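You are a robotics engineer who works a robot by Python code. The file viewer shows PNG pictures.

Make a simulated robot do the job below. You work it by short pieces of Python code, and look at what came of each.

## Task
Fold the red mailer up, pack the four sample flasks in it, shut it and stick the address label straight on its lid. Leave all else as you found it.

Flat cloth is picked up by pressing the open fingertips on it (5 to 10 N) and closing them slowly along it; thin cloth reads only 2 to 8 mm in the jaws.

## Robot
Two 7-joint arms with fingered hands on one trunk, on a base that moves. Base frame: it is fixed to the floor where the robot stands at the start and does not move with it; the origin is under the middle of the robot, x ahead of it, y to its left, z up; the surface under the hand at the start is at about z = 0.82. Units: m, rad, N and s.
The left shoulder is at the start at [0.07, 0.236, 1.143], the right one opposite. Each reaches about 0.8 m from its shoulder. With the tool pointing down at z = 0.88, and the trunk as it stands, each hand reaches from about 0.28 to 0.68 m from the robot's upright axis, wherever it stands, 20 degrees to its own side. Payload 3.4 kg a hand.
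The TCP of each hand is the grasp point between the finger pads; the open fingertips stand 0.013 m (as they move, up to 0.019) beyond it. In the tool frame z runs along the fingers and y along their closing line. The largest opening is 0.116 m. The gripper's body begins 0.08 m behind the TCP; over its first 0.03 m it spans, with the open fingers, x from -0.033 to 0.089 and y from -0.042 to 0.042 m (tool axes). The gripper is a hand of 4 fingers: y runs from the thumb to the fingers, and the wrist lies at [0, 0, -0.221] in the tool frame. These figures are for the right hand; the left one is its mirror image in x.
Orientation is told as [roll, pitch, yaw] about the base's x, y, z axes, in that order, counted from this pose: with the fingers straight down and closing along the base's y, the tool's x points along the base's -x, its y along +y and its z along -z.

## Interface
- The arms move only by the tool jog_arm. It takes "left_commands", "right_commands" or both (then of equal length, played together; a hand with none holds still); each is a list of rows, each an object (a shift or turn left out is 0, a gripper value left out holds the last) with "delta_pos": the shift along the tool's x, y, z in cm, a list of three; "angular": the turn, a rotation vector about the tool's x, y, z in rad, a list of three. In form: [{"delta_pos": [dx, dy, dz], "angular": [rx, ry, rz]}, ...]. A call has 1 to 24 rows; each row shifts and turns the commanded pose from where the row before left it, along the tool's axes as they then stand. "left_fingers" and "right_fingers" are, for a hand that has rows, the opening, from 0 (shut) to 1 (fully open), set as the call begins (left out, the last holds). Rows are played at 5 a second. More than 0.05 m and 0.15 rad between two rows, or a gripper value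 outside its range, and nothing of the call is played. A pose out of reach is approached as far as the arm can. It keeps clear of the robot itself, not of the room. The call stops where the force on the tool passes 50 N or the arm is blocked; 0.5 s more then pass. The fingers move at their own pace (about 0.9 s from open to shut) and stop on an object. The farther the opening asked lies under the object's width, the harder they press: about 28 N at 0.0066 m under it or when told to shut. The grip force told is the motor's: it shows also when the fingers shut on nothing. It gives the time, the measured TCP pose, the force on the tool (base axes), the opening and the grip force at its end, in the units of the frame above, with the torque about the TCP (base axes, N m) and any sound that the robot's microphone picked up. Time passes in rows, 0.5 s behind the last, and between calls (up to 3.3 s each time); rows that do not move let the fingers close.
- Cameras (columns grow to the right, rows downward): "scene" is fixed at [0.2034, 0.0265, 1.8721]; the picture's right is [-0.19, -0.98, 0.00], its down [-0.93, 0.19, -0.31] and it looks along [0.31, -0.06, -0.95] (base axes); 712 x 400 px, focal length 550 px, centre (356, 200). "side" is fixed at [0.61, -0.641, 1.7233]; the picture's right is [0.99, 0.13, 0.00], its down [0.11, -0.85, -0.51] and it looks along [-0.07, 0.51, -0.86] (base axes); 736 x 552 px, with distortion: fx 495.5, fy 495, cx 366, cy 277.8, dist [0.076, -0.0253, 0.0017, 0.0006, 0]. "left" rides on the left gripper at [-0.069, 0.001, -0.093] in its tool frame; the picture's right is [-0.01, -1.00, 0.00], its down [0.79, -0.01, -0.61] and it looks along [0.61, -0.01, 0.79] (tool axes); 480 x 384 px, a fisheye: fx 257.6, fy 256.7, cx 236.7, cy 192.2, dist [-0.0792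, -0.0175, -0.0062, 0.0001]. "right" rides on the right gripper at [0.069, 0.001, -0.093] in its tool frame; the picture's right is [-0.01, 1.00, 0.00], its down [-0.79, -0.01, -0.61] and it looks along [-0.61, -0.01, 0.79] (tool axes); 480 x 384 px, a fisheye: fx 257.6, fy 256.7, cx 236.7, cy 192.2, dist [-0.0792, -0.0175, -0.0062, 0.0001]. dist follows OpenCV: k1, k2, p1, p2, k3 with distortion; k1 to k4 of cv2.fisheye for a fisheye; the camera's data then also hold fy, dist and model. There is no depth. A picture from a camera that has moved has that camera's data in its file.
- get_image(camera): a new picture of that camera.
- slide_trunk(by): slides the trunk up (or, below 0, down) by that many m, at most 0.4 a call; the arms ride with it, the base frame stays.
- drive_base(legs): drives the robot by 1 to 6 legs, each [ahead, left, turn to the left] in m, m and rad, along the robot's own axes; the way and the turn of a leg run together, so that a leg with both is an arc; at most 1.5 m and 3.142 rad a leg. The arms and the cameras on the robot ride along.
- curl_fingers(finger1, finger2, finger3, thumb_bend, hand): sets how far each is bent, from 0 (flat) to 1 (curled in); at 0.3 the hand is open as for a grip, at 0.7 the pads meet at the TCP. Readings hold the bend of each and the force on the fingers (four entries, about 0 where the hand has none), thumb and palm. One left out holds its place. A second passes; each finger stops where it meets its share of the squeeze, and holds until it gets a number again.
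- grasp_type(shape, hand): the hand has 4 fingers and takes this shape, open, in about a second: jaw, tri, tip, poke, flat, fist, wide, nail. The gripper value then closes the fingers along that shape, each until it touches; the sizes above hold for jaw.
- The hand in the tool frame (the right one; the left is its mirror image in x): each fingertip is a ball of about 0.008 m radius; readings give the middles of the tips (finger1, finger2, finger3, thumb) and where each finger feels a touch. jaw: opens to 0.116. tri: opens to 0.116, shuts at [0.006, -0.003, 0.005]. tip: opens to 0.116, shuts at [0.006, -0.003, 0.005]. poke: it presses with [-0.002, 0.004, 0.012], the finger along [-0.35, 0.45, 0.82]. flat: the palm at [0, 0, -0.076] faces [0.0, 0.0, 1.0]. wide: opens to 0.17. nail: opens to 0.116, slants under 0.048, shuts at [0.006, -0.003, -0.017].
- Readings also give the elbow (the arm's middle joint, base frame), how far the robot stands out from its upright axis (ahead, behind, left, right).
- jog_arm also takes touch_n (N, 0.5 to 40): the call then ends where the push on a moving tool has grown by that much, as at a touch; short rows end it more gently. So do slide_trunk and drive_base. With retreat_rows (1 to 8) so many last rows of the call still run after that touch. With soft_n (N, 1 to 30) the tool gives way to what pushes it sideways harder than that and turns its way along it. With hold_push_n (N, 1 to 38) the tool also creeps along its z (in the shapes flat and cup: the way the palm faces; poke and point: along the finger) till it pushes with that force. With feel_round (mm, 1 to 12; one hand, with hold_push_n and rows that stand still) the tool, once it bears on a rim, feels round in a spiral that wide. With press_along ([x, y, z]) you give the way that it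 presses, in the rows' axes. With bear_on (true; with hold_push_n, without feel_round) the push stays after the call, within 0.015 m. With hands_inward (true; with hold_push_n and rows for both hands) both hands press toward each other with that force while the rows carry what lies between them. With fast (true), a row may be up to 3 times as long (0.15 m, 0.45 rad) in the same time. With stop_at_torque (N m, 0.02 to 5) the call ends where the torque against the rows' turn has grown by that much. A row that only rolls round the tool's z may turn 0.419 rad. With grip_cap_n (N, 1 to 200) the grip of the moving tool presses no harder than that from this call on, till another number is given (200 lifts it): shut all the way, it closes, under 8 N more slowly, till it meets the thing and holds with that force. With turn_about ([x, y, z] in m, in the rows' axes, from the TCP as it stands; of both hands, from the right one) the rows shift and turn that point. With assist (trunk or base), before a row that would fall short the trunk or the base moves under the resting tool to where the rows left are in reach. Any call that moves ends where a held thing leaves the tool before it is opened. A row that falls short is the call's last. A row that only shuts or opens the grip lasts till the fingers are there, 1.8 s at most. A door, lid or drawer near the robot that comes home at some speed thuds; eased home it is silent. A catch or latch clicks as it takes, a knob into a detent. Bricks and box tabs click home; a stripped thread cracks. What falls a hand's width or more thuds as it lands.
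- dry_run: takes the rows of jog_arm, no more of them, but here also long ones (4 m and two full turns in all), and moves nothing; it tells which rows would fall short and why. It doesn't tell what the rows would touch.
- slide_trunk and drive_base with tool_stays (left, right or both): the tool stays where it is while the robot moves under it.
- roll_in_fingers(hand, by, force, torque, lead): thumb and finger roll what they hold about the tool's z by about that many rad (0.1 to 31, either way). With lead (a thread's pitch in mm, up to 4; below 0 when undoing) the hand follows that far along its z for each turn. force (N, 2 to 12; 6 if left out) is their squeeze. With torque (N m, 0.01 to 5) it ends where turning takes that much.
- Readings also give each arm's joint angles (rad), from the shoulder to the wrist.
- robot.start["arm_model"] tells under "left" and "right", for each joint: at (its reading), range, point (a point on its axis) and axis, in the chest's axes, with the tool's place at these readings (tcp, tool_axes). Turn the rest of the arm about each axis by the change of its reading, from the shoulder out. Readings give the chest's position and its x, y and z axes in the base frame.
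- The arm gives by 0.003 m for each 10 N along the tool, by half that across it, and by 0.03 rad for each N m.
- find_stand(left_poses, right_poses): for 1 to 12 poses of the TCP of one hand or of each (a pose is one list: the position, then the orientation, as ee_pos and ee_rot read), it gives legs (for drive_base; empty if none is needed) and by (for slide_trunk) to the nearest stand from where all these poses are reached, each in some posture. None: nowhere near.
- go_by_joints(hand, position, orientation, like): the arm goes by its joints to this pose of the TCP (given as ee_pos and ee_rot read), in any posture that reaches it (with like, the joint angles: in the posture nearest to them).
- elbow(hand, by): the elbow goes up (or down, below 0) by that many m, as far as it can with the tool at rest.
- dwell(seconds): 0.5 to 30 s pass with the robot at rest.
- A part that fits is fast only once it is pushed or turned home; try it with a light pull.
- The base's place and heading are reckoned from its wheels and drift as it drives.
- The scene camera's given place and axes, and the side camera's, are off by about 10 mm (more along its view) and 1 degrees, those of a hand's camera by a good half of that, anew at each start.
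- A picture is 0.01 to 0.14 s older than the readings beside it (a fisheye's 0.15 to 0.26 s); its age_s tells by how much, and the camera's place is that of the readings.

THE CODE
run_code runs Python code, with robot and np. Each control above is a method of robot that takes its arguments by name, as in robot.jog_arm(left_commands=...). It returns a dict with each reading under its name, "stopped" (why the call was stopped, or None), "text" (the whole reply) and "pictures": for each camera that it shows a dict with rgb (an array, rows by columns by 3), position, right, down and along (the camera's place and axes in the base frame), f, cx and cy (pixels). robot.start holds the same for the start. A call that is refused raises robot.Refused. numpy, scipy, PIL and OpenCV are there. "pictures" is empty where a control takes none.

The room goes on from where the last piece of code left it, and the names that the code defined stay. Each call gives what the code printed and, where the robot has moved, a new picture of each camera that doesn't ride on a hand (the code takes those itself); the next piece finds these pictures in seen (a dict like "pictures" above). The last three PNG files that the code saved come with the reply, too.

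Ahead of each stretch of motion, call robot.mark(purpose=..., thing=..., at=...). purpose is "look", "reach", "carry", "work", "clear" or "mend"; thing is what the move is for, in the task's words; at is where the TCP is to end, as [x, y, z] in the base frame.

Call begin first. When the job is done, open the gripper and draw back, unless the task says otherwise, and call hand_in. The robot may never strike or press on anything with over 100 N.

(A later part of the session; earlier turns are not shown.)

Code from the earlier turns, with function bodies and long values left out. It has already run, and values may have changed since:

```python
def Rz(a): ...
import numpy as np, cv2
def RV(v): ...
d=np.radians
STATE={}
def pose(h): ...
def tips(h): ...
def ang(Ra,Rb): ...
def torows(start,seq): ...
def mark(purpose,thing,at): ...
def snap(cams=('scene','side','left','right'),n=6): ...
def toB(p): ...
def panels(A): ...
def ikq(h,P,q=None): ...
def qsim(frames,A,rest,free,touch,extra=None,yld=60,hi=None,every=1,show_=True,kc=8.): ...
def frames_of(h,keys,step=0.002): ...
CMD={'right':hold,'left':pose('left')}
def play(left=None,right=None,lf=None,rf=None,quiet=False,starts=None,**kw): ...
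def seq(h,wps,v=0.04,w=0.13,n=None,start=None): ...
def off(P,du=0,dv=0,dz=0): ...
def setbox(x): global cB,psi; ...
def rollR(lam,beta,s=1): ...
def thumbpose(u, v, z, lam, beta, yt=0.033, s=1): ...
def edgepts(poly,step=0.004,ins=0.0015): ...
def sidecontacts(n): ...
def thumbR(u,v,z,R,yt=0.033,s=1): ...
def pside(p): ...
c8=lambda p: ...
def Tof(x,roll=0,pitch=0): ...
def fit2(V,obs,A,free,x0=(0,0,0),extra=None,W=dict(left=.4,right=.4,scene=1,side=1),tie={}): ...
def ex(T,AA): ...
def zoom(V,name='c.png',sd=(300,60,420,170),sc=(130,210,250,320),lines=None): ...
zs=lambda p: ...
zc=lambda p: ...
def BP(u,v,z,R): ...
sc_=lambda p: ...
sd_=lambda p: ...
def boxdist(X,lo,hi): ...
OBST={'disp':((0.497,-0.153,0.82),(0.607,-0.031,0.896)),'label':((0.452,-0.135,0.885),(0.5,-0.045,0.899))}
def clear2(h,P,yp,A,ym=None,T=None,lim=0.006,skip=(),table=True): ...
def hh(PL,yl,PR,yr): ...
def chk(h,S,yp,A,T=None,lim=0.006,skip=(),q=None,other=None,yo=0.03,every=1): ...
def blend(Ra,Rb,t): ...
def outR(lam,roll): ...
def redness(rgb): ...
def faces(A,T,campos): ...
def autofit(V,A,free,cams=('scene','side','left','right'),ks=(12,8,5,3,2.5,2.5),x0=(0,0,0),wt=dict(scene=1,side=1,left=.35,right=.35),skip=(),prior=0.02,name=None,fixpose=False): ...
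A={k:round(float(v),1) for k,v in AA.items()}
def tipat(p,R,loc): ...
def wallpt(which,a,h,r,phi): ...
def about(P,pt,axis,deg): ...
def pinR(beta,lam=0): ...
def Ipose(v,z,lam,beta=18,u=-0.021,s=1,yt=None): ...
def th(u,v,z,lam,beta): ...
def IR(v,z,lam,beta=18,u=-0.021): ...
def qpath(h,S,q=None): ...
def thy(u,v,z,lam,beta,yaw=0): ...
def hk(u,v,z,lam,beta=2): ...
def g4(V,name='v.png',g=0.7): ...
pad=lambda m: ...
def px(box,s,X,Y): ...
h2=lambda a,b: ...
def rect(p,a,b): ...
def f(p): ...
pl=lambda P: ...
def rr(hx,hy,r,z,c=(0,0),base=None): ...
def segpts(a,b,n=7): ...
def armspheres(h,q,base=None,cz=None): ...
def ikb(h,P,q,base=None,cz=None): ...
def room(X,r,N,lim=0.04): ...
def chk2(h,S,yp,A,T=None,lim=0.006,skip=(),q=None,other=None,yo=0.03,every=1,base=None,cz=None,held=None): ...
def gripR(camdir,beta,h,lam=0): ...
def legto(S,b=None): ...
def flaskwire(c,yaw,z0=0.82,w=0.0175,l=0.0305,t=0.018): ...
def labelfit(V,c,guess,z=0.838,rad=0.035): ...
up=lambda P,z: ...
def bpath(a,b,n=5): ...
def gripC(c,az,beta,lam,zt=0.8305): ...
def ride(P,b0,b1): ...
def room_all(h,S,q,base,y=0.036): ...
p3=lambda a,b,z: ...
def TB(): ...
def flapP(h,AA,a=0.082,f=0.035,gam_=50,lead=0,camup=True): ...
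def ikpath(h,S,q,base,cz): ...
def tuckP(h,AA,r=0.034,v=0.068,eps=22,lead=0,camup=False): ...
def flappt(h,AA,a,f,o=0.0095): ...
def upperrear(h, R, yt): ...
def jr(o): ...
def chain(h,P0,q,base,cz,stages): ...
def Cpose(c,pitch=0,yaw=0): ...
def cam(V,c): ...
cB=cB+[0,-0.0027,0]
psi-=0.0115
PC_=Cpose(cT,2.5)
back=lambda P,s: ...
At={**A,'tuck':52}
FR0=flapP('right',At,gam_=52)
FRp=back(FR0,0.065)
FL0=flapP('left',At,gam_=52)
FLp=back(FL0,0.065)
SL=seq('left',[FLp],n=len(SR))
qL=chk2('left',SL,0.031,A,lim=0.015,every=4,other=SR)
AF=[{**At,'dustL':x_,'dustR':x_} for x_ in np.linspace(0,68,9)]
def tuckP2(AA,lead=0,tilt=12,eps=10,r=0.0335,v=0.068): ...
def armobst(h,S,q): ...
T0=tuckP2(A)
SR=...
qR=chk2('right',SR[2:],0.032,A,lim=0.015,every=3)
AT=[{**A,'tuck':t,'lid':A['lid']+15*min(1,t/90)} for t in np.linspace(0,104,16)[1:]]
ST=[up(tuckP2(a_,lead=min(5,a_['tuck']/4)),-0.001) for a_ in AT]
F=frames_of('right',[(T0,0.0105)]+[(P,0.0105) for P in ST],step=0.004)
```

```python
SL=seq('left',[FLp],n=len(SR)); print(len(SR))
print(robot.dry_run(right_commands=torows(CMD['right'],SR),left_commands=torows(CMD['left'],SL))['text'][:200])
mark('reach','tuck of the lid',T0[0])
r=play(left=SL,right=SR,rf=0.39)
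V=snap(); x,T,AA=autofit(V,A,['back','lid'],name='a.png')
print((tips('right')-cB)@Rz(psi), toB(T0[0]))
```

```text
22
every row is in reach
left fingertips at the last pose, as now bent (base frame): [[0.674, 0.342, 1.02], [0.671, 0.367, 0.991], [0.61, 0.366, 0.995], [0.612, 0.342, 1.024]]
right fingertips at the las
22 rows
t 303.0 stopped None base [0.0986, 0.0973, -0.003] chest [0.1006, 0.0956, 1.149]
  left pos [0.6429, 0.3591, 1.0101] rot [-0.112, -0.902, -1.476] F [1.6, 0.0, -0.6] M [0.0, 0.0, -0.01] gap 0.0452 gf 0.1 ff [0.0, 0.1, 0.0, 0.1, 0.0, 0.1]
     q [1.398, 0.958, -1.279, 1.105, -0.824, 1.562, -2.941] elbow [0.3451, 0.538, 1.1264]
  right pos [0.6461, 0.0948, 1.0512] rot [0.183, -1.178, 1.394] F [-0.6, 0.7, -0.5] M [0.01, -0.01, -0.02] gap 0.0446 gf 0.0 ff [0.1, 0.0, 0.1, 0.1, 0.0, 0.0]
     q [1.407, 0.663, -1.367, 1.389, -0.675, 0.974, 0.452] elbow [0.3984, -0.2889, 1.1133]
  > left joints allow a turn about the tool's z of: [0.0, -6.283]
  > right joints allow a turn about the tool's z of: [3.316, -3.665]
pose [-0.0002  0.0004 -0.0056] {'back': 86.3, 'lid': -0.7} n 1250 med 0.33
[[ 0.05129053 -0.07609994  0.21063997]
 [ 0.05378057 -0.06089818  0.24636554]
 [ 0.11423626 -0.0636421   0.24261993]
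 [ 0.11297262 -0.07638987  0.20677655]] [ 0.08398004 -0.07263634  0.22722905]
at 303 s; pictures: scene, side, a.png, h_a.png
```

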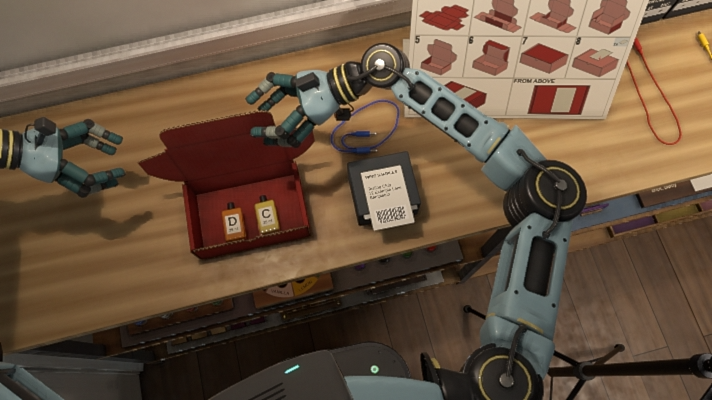

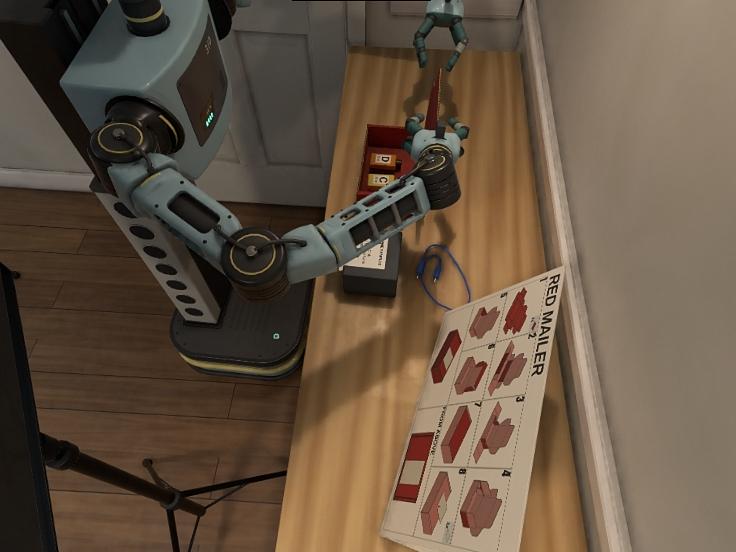

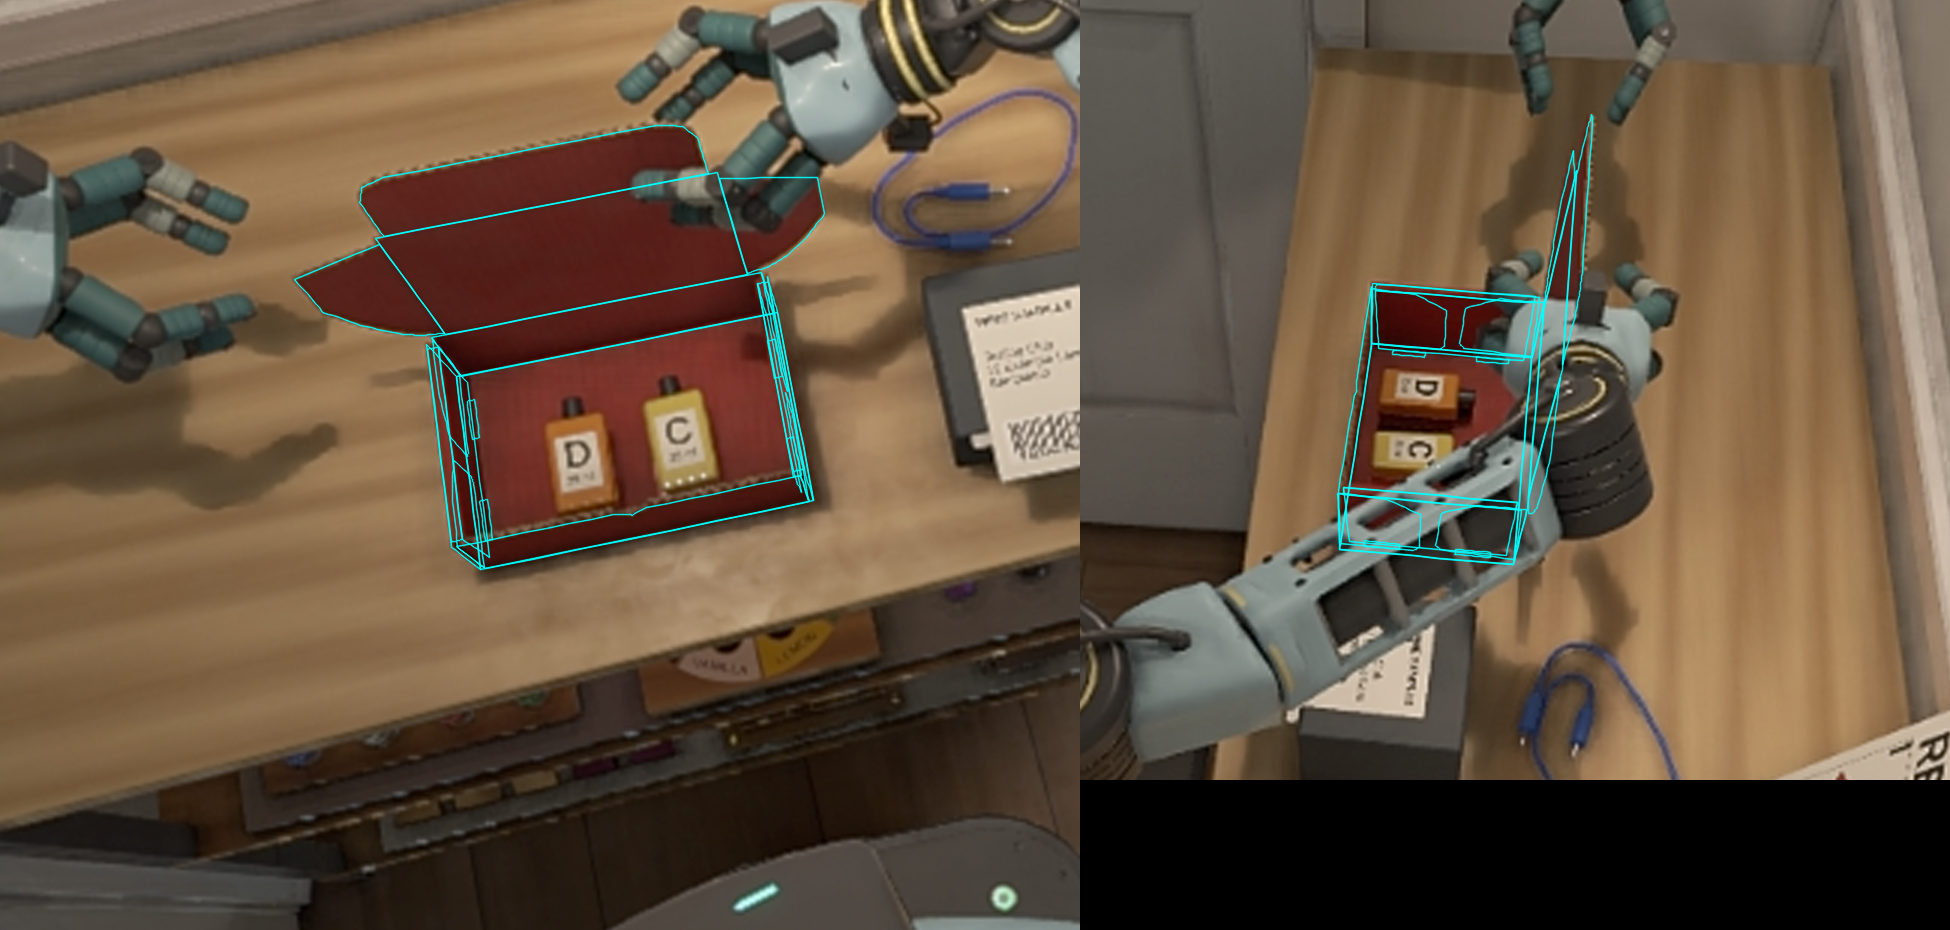

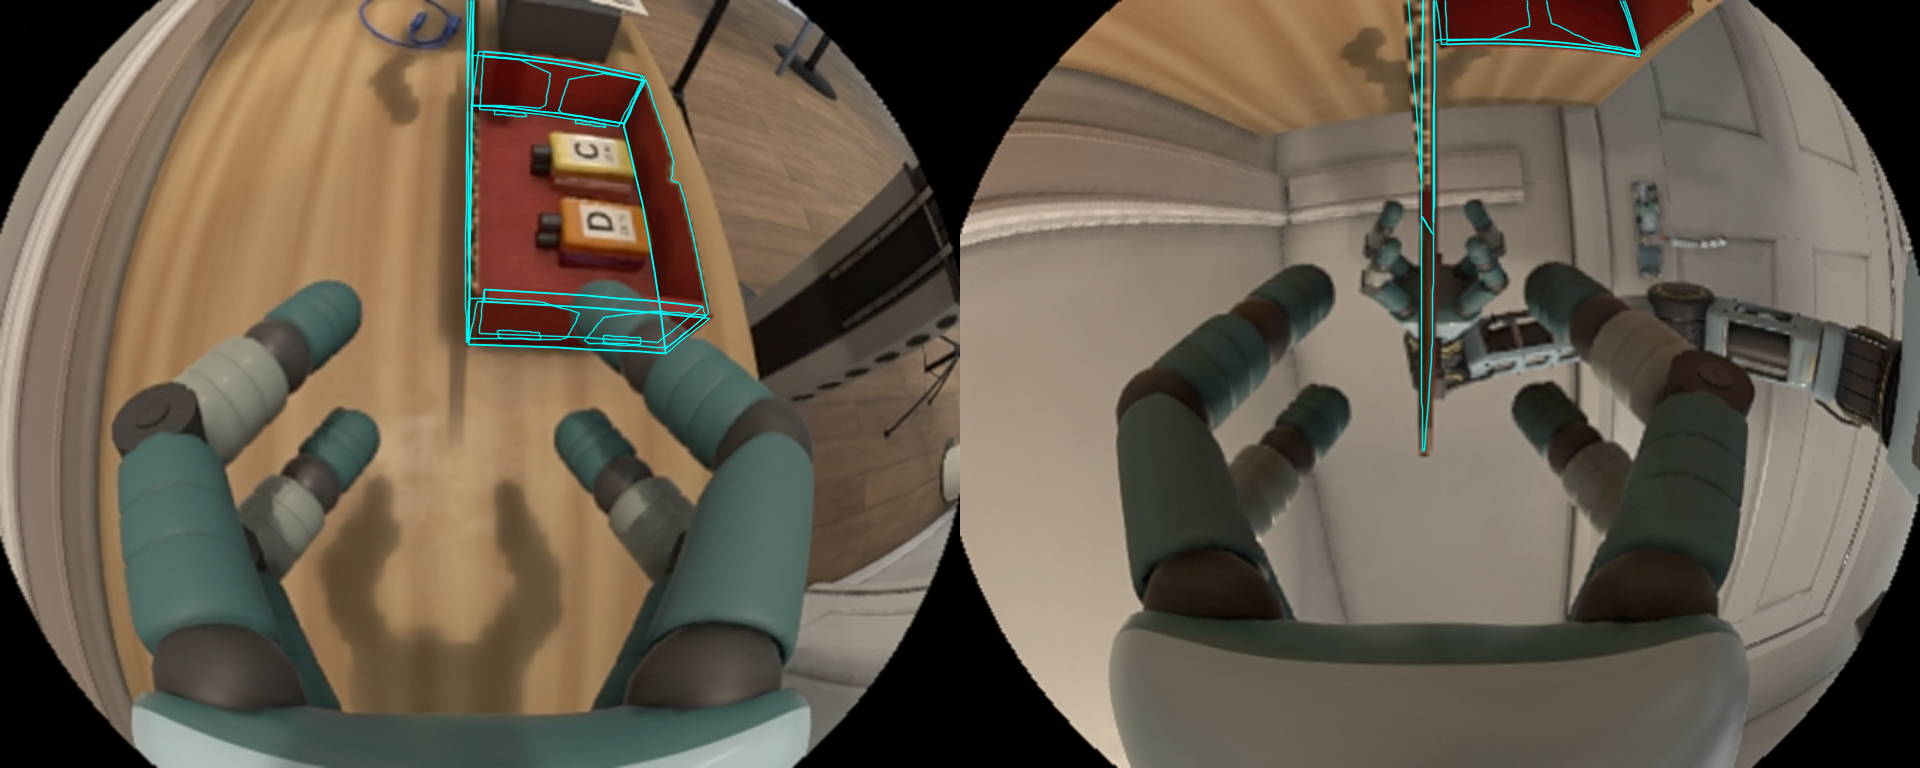

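```python
AT=[{**A,'tuck':t,'lid':A['lid']+15*min(1,t/90)} for t in np.linspace(0,103,9)[1:]]
WT=[up(tuckP2(a_,lead=min(9,a_['tuck']/3)),-0.0012) for a_ in AT]
ST=[up(T0,-0.001)]*2+seq('right',WT,start=up(T0,-0.001),w=0.145)
print(len(ST),robot.dry_run(right_commands=torows(CMD['right'],ST))['text'][:60])
mark('work','tuck of the lid',ST[-1][0])
r=play(right=ST,rf=0.06,grip_cap_n=16)
V=snap(); x,T,AA=autofit(V,{**A,'tuck':100,'lid':16},['lid','tuck','dustR'],name='a.png')
print(STATE['right_fingertips'])
```

```text
19 every row is in reach
right fingertips at the last pose, as 
19 rows
t 305.7 stopped stopped in row 8 (right hand): the held thing left the tool; the commanded pose is now the measured one base [0.0986, 0.0973, -0.003] chest [0.1008, 0.0966, 1.1472]
  right pos [0.6307, 0.0955, 1.0494] rot [-0.729, -1.061, 2.308] F [0.4, -0.5, -0.1] M [0.01, 0.03, -0.01] gap 0.0079 gf 0.1 ff [0.8, 0.0, 1.2, 0.1, 0.0, 0.0]
     q [1.363, 0.756, -1.339, 1.571, -0.756, 0.841, 0.136] elbow [0.3853, -0.3048, 1.1096]
  > right_touch: [[0.0195, 0.0064, 0.0062], -, [-0.0196, -0.007, 0.0051], -]
  > right joints allow a turn about the tool's z of: [3.665, -3.316]
  > stopped in row 8 (right hand): the held thing left the tool; the commanded pose is now the measured one
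pose [0.0019 0.002  0.0099] {'lid': 7.6, 'tuck': 122.6, 'dustR': 0.1} n 839 med 0.41
[[0.0189, 0.013, 0.006], [-0.0202, 0.0125, 0.0037], [-0.0193, -0.0128, 0.0046], [0.0186, -0.0121, 0.0038]]
at 306 s; pictures: scene, side, a.png, h_a.png
```

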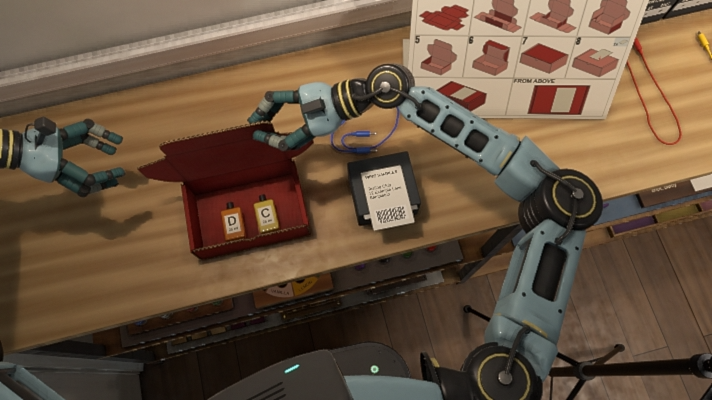

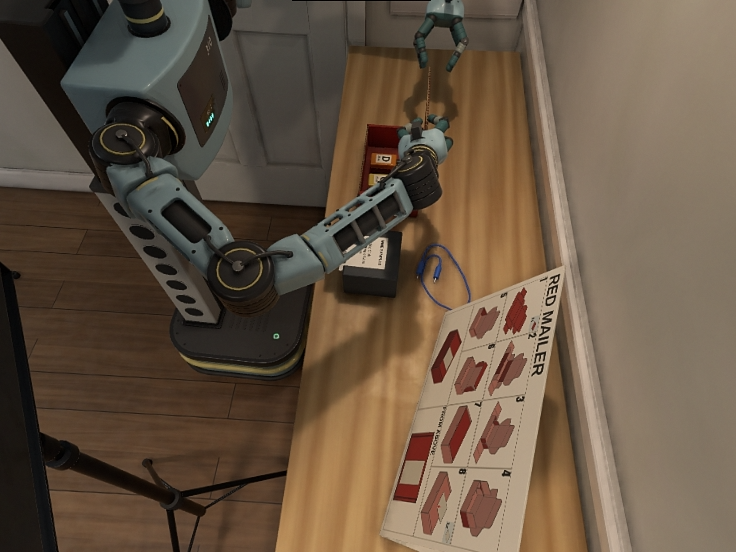

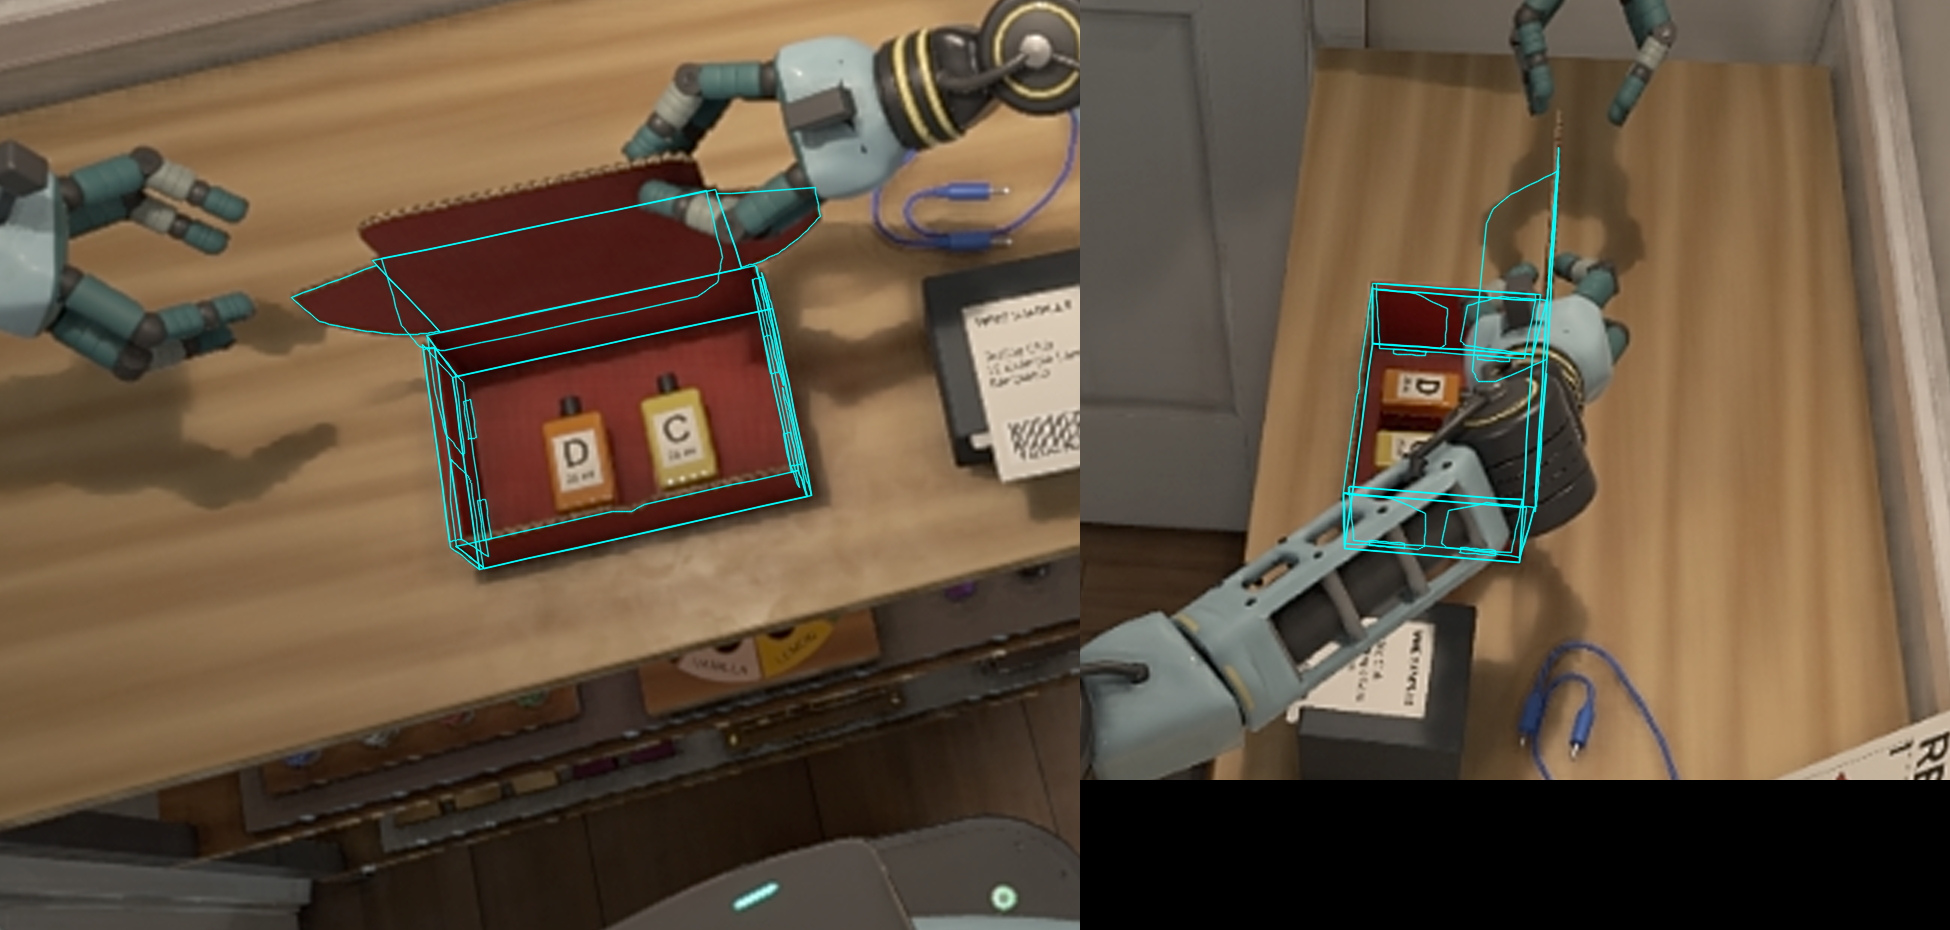

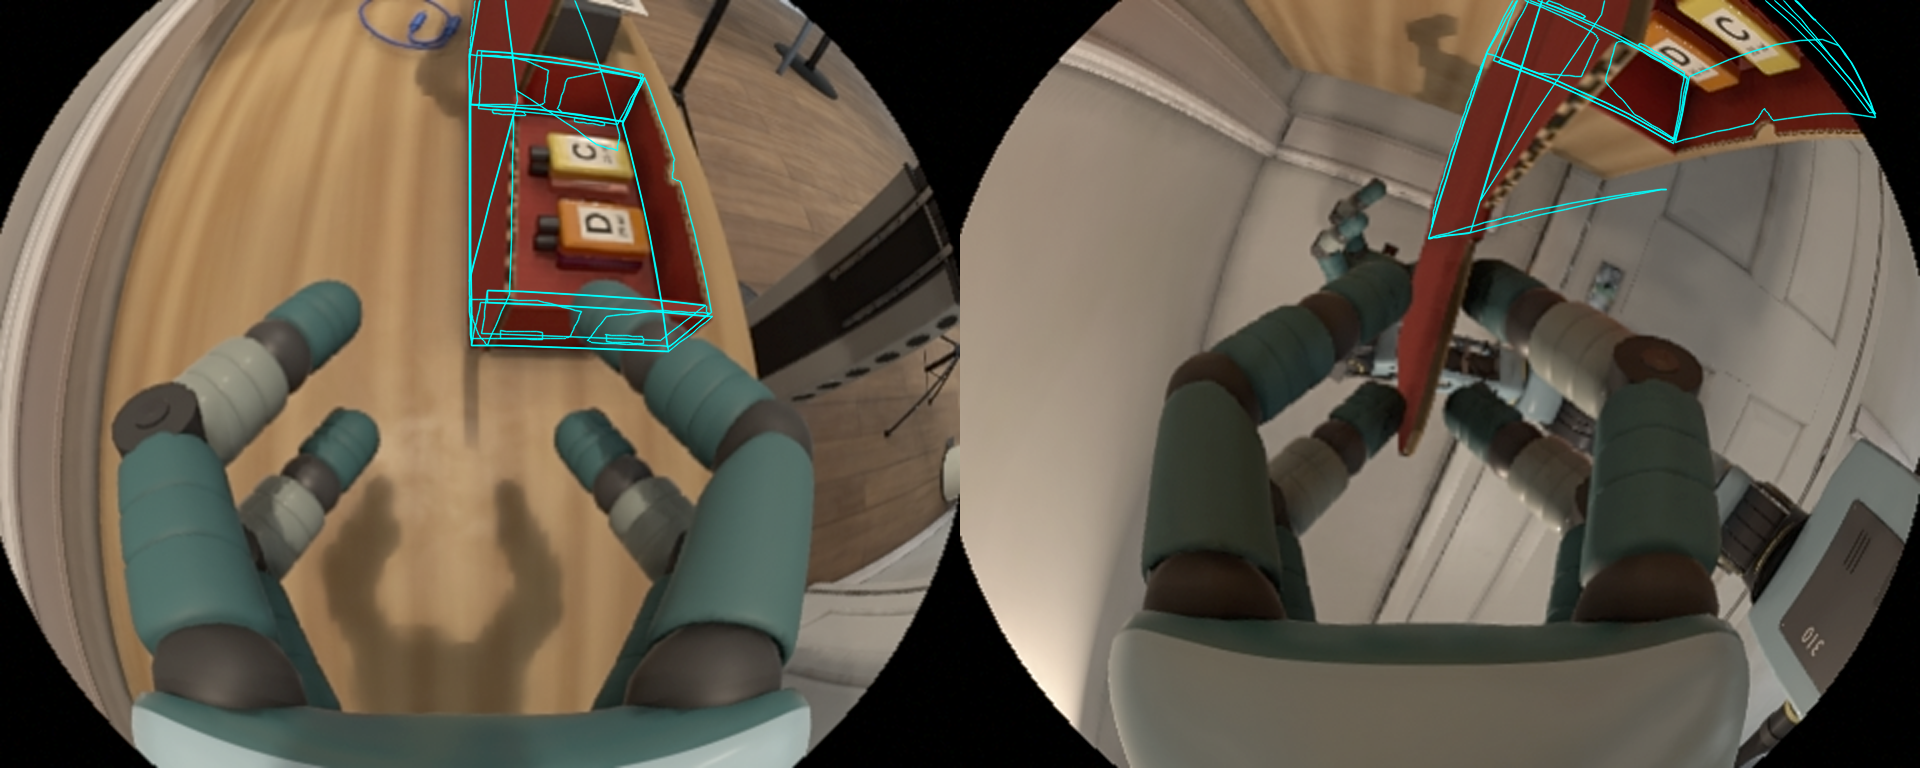

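```python
x,T,AA=autofit(V,{**A,'tuck':8,'lid':8},['back','lid','tuck'],name='a.png')
W=T@panels(AA)['tuck'][0]; print(((tips('right')-W[:3,3])@W[:3,:3]-[0.261,0,-0.0015]).round(4))
print(toB(pose('right')[0]))
```

```text
pose [0.002  0.0019 0.0098] {'back': 85.1, 'lid': 7.2, 'tuck': 3.0} n 1036 med 0.4
[[ 0.012  -0.0774  0.0069]
 [ 0.0481 -0.0652  0.0159]
 [ 0.053  -0.0633 -0.0089]
 [ 0.019  -0.0779 -0.0173]]
[ 0.06783077 -0.07276052  0.2264    ]
at 306 s; pictures: a.png, h_a.png
```

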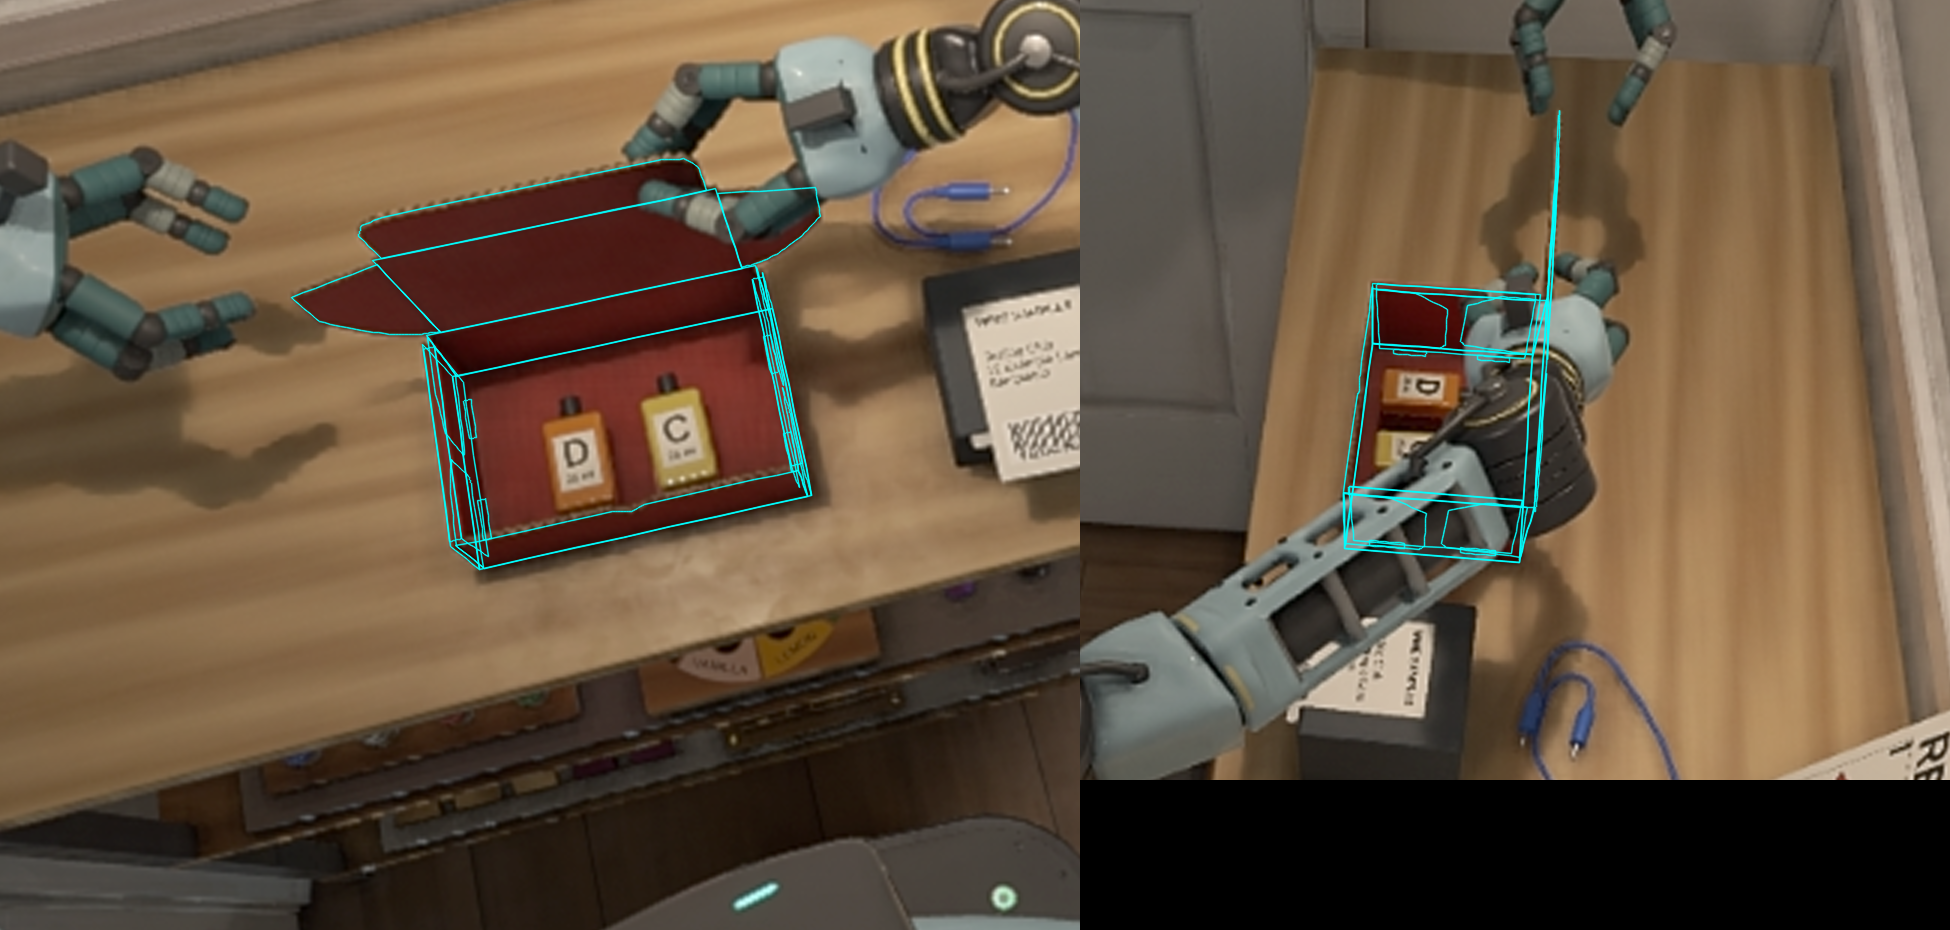

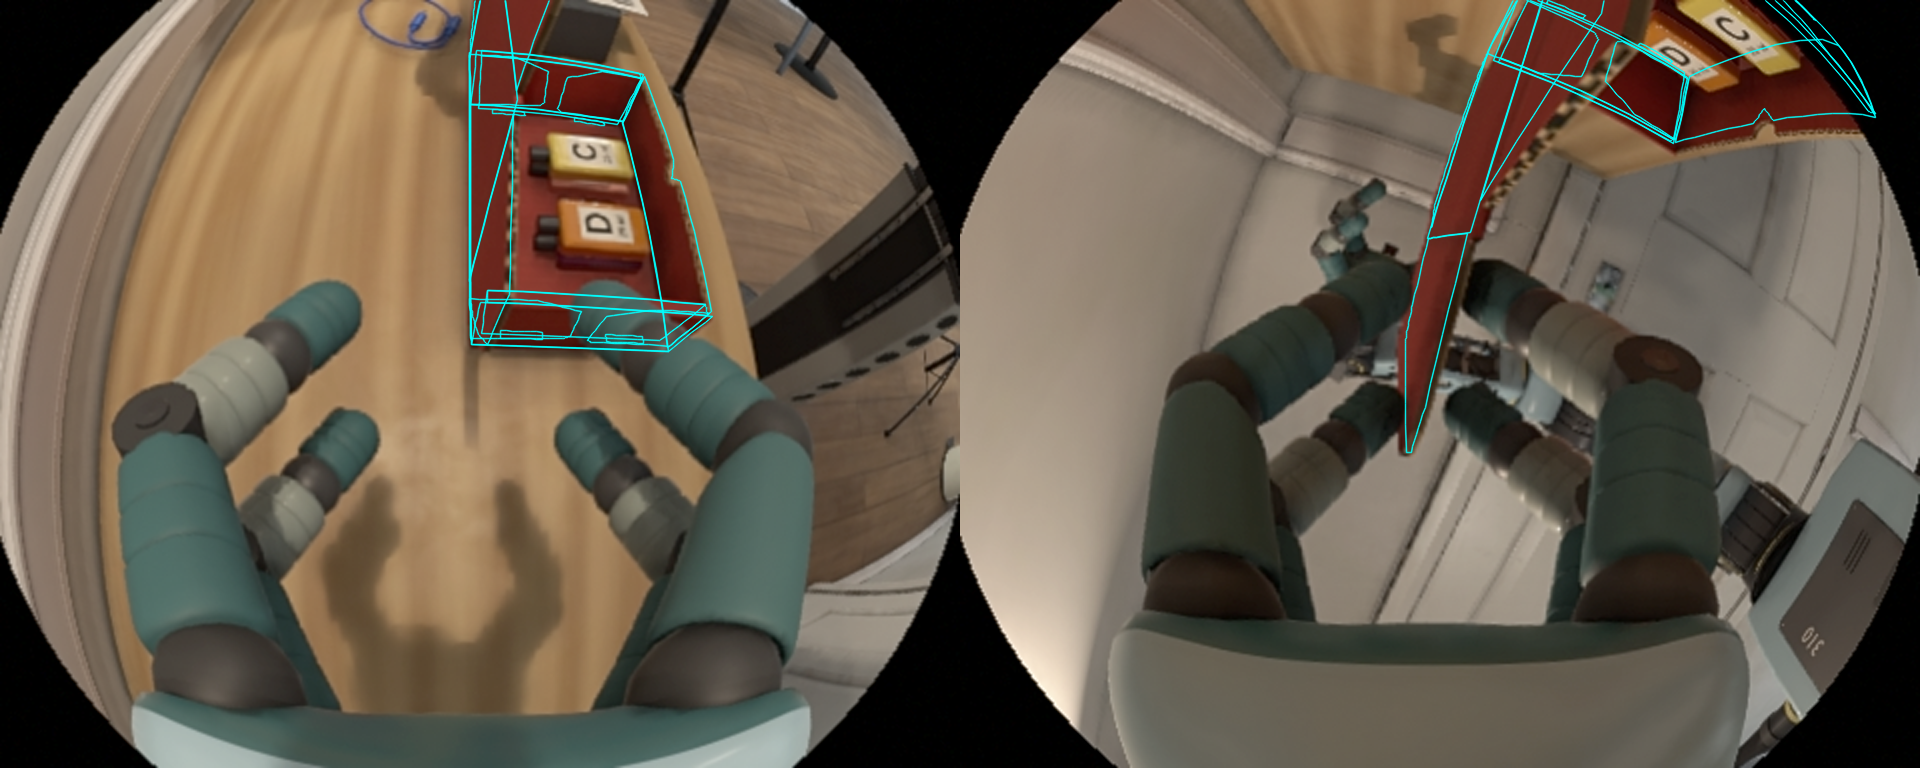

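```python
setbox(x); A.update(back=85.0)
tt=np.linspace(16,104,9)
AT=[{**A,'tuck':t,'lid':7.5+14*min(1,(t-16)/60)} for t in tt]
WT=[up(tuckP2(a_,lead=3,r=0.033,v=0.0705,tilt=12-4*min(1,(a_['tuck']-16)/60)),-0.001) for a_ in AT]
P=pose('right'); print((WT[0][0]-P[0]).round(4),np.degrees(ang(WT[0][1],P[1])))
ST=[WT[0]]*3+seq('right',WT[1:],start=WT[0],w=0.145)
armobst('right',ST[-2:],ikq('right',ST[-6])[0]); chk2('right',ST[-1:],0.0095,AT[-1],q=ikq('right',ST[-6])[0],lim=0.012,skip=('tuck',))
mark('work','tuck of the lid',ST[-1][0])
r=play(right=ST,rf=0,grip_cap_n=16)
V=snap(); x,T,AA=autofit(V,AT[-1],['back','lid','tuck','dustR'],name='a.png')
W=T@panels(AA)['tuck'][0]; print(((tips('right')-W[:3,3])@W[:3,:3]-[0.261,0,-0.0015]).round(4))
```

```text
box [0.5645 0.1698 0.823 ] 0.0152
[-0.009   0.     -0.0022] 2.3621967348866315
0 [ 0.31 -0.32  0.99] [ 0.54 -0.12  1.01] {'disp': 50, 'label': 55}
1 [ 0.3  -0.31  0.98] [ 0.54 -0.12  1.  ] {'disp': 45, 'label': 51}
0 [0.572 0.094 0.992] e0 j [ 1.81 -0.84  0.72 -1.93] el [ 0.3  -0.31  0.98] | f1d-lid:0 f1p-lid:10 f1t-lid:2 tht-lid:9 f1d-dustR:-1 f1p-dustR:-3 palm-dustR:8 |  
17 rows
t 309.7 stopped None base [0.0986, 0.0973, -0.003] chest [0.0993, 0.0966, 1.1469]
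  right pos [0.57, 0.0934, 0.9938] rot [-1.529, 0.595, 3.035] F [-0.9, 0.7, 0.9] M [0.17, 0.19, -0.12] gap 0.0026 gf 15.8 ff [16.1, 11.5, 15.4, 0.0, 12.9, 0.0]
     q [0.565, 0.749, -0.768, 1.817, -0.862, 0.728, -1.922] elbow [0.2992, -0.3106, 0.9755]
  > right_touch: [[0.0187, 0.0048, 0.0022], [-0.0182, -0.0019, 0.0019], [-0.018, -0.006, 0.0047], [0.0183, 0.0023, 0.0025]]
  > right joints allow a turn about the tool's z of: [6.283, -1.222]
pose [0.0144 0.0028 0.2327] {'back': 87.7, 'lid': 27.4, 'tuck': 78.6, 'dustR': 151.6} n 1039 med 0.37
[[ 0.0222 -0.0792  0.0019]
 [ 0.0578 -0.0671  0.0094]
 [ 0.0624 -0.0631 -0.0029]
 [ 0.0276 -0.0778 -0.0105]]
at 310 s; pictures: scene, side, a.png, h_a.png
```

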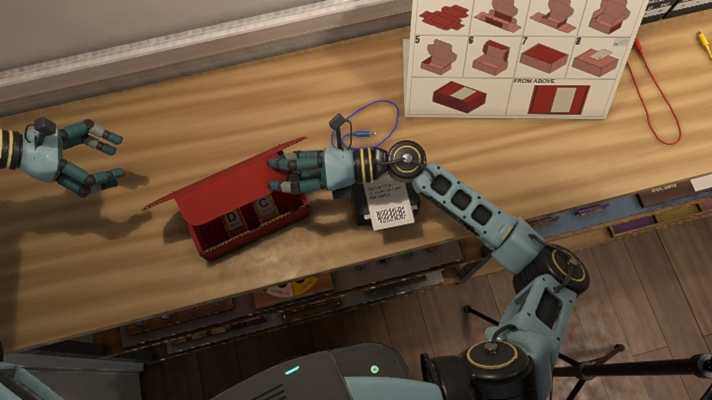

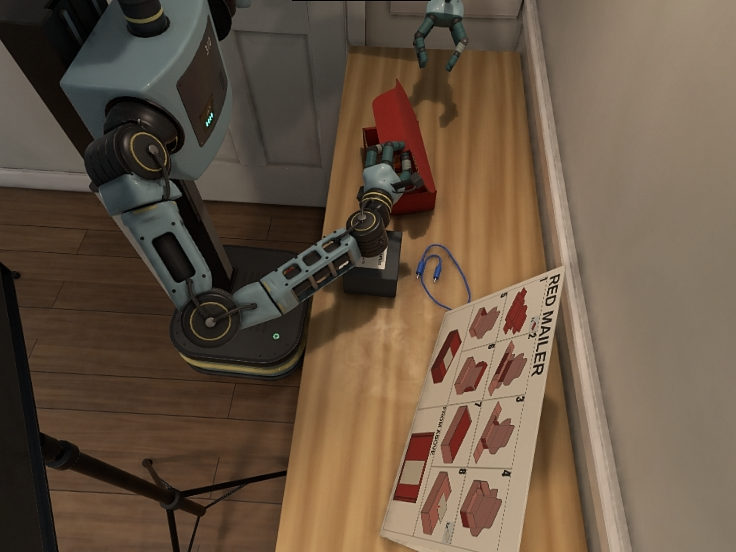

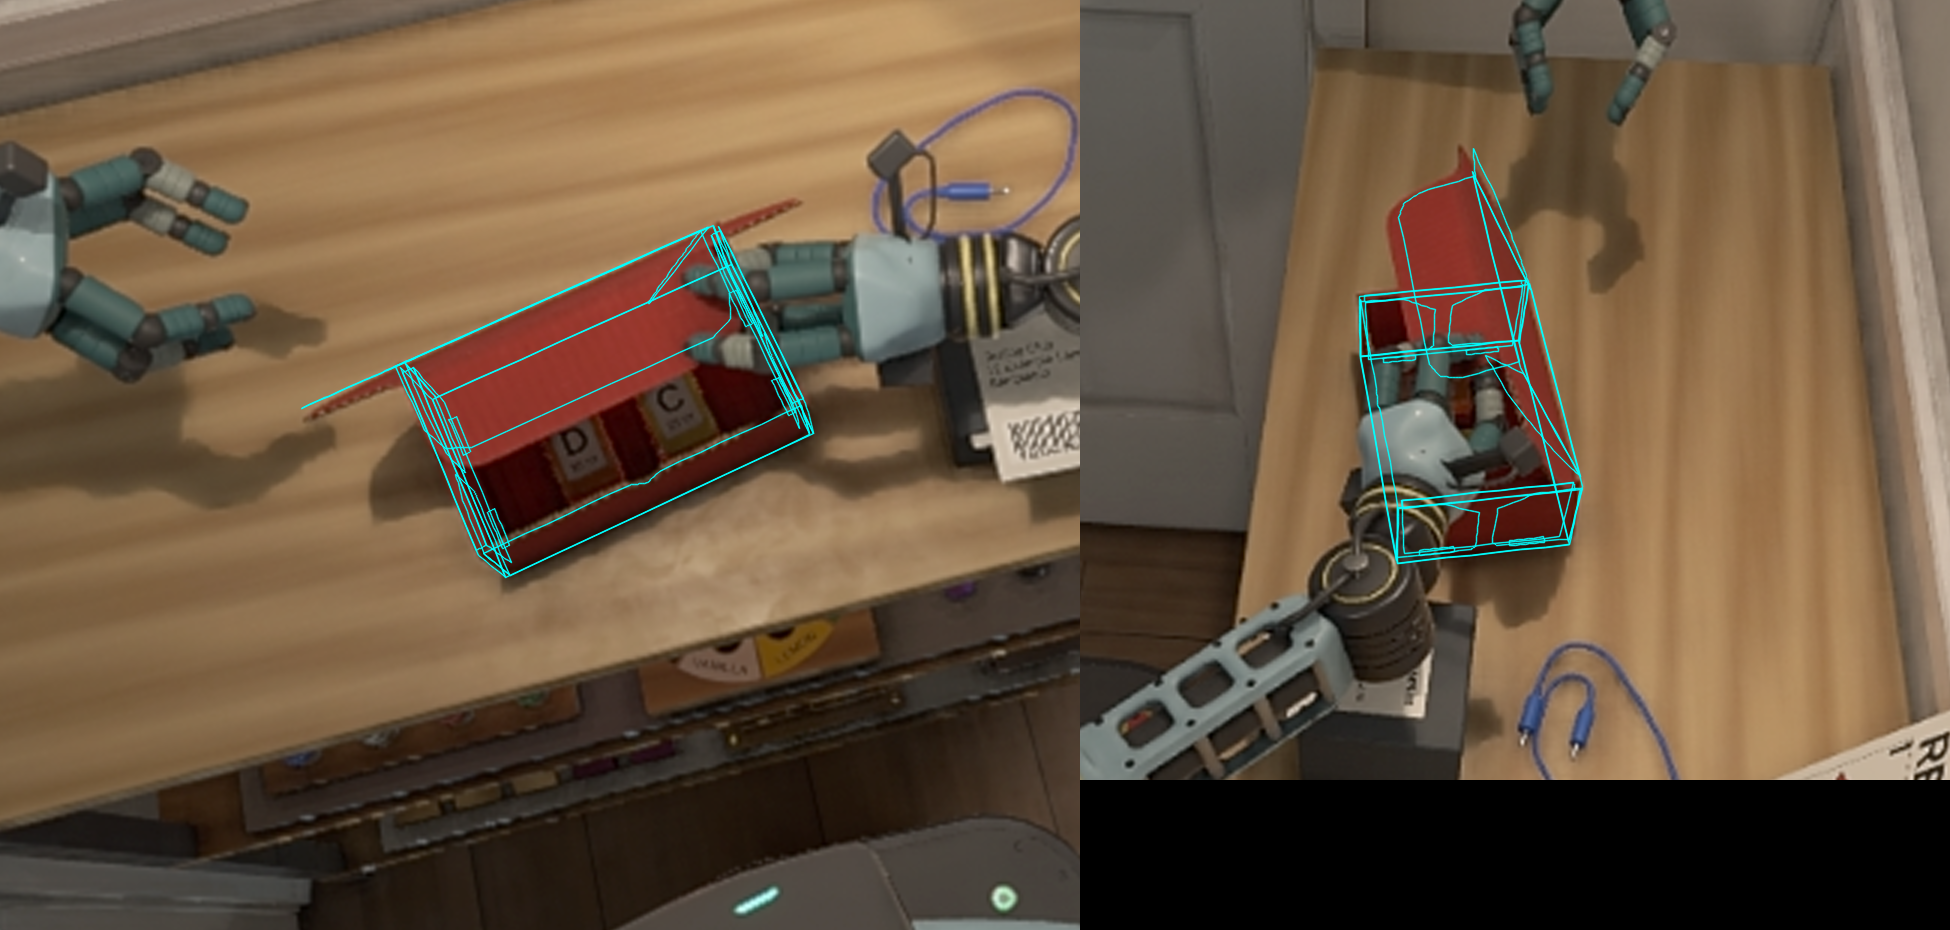

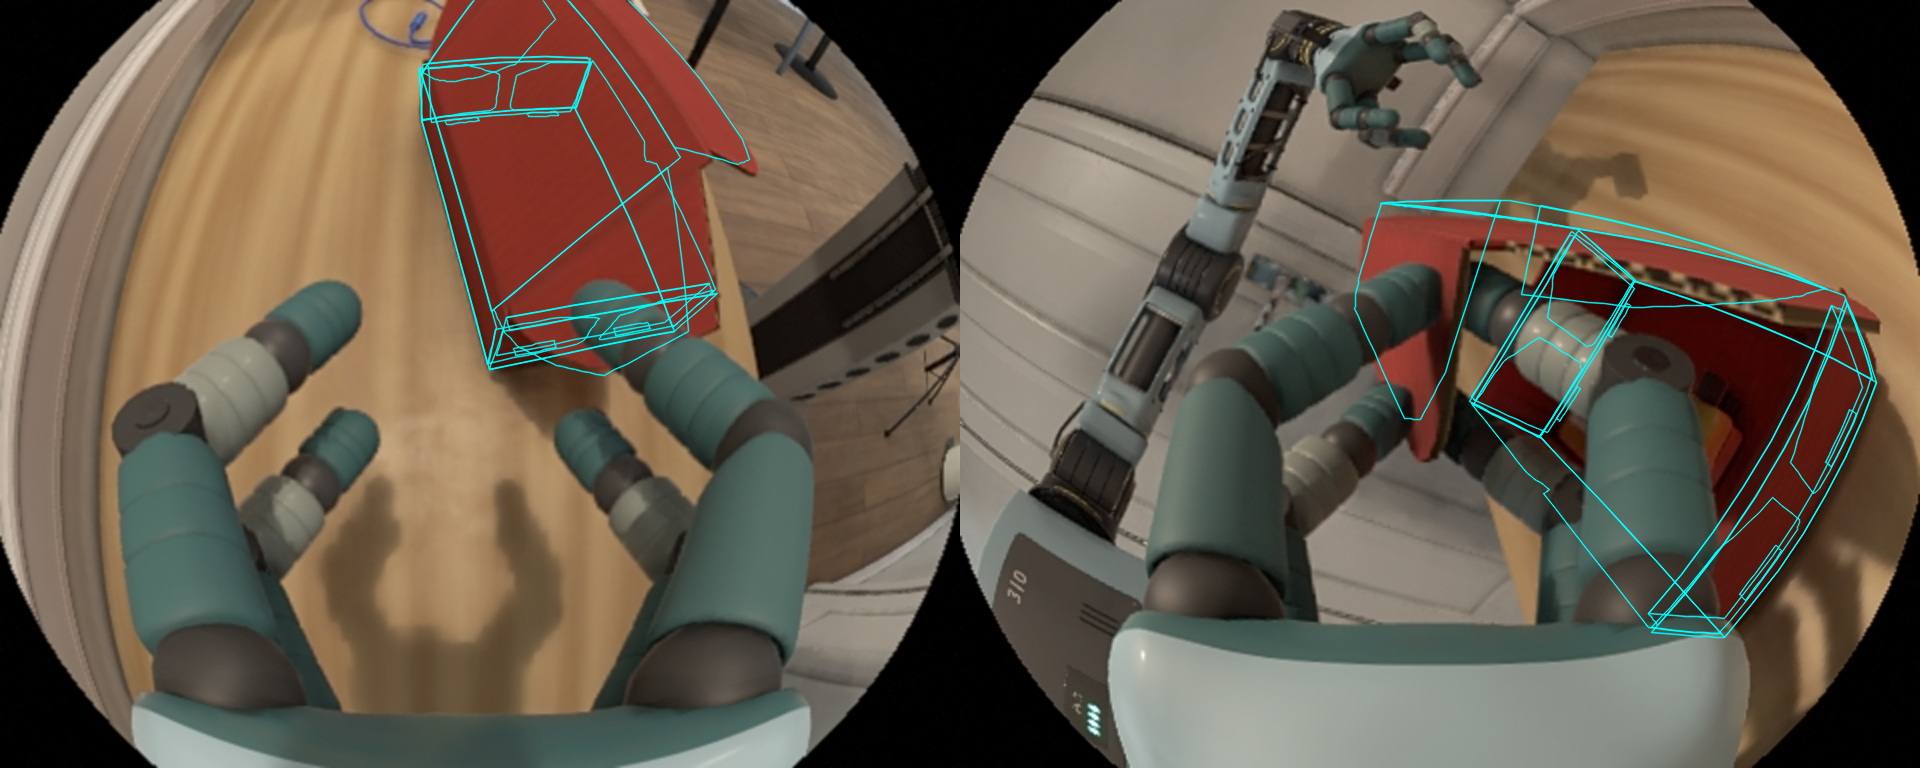

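```python
x,T,AA=autofit(V,{**A,'tuck':80,'lid':31,'back':88},['back','lid','tuck'],x0=x[:3],ks=(8,5,3,2.5,2.5),name='a.png')
x2,T2,AA2=autofit(V,AA,['back','lid','tuck','roll','pitch','dustR','dustL'],x0=x[:3],ks=(4,3,2.5))
W=T@panels(AA)['tuck'][0]; print(((tips('right')-W[:3,3])@W[:3,:3]-[0.261,0,-0.0015]).round(4))
```

```text
pose [0.0144 0.0033 0.2301] {'back': 89.9, 'lid': 29.0, 'tuck': 78.9} n 1188 med 0.42
pose [0.0148 0.0032 0.2331] {'back': 90.0, 'lid': 28.1, 'tuck': 81.8, 'roll': -0.2, 'pitch': 1.1, 'dustR': 0.3, 'dustL': -1.5} n 1175 med 0.38
[[ 0.0115 -0.0797 -0.0003]
 [ 0.0476 -0.0677  0.0047]
 [ 0.0513 -0.0638 -0.0079]
 [ 0.016  -0.0783 -0.013 ]]
at 310 s; pictures: a.png, h_a.png
```

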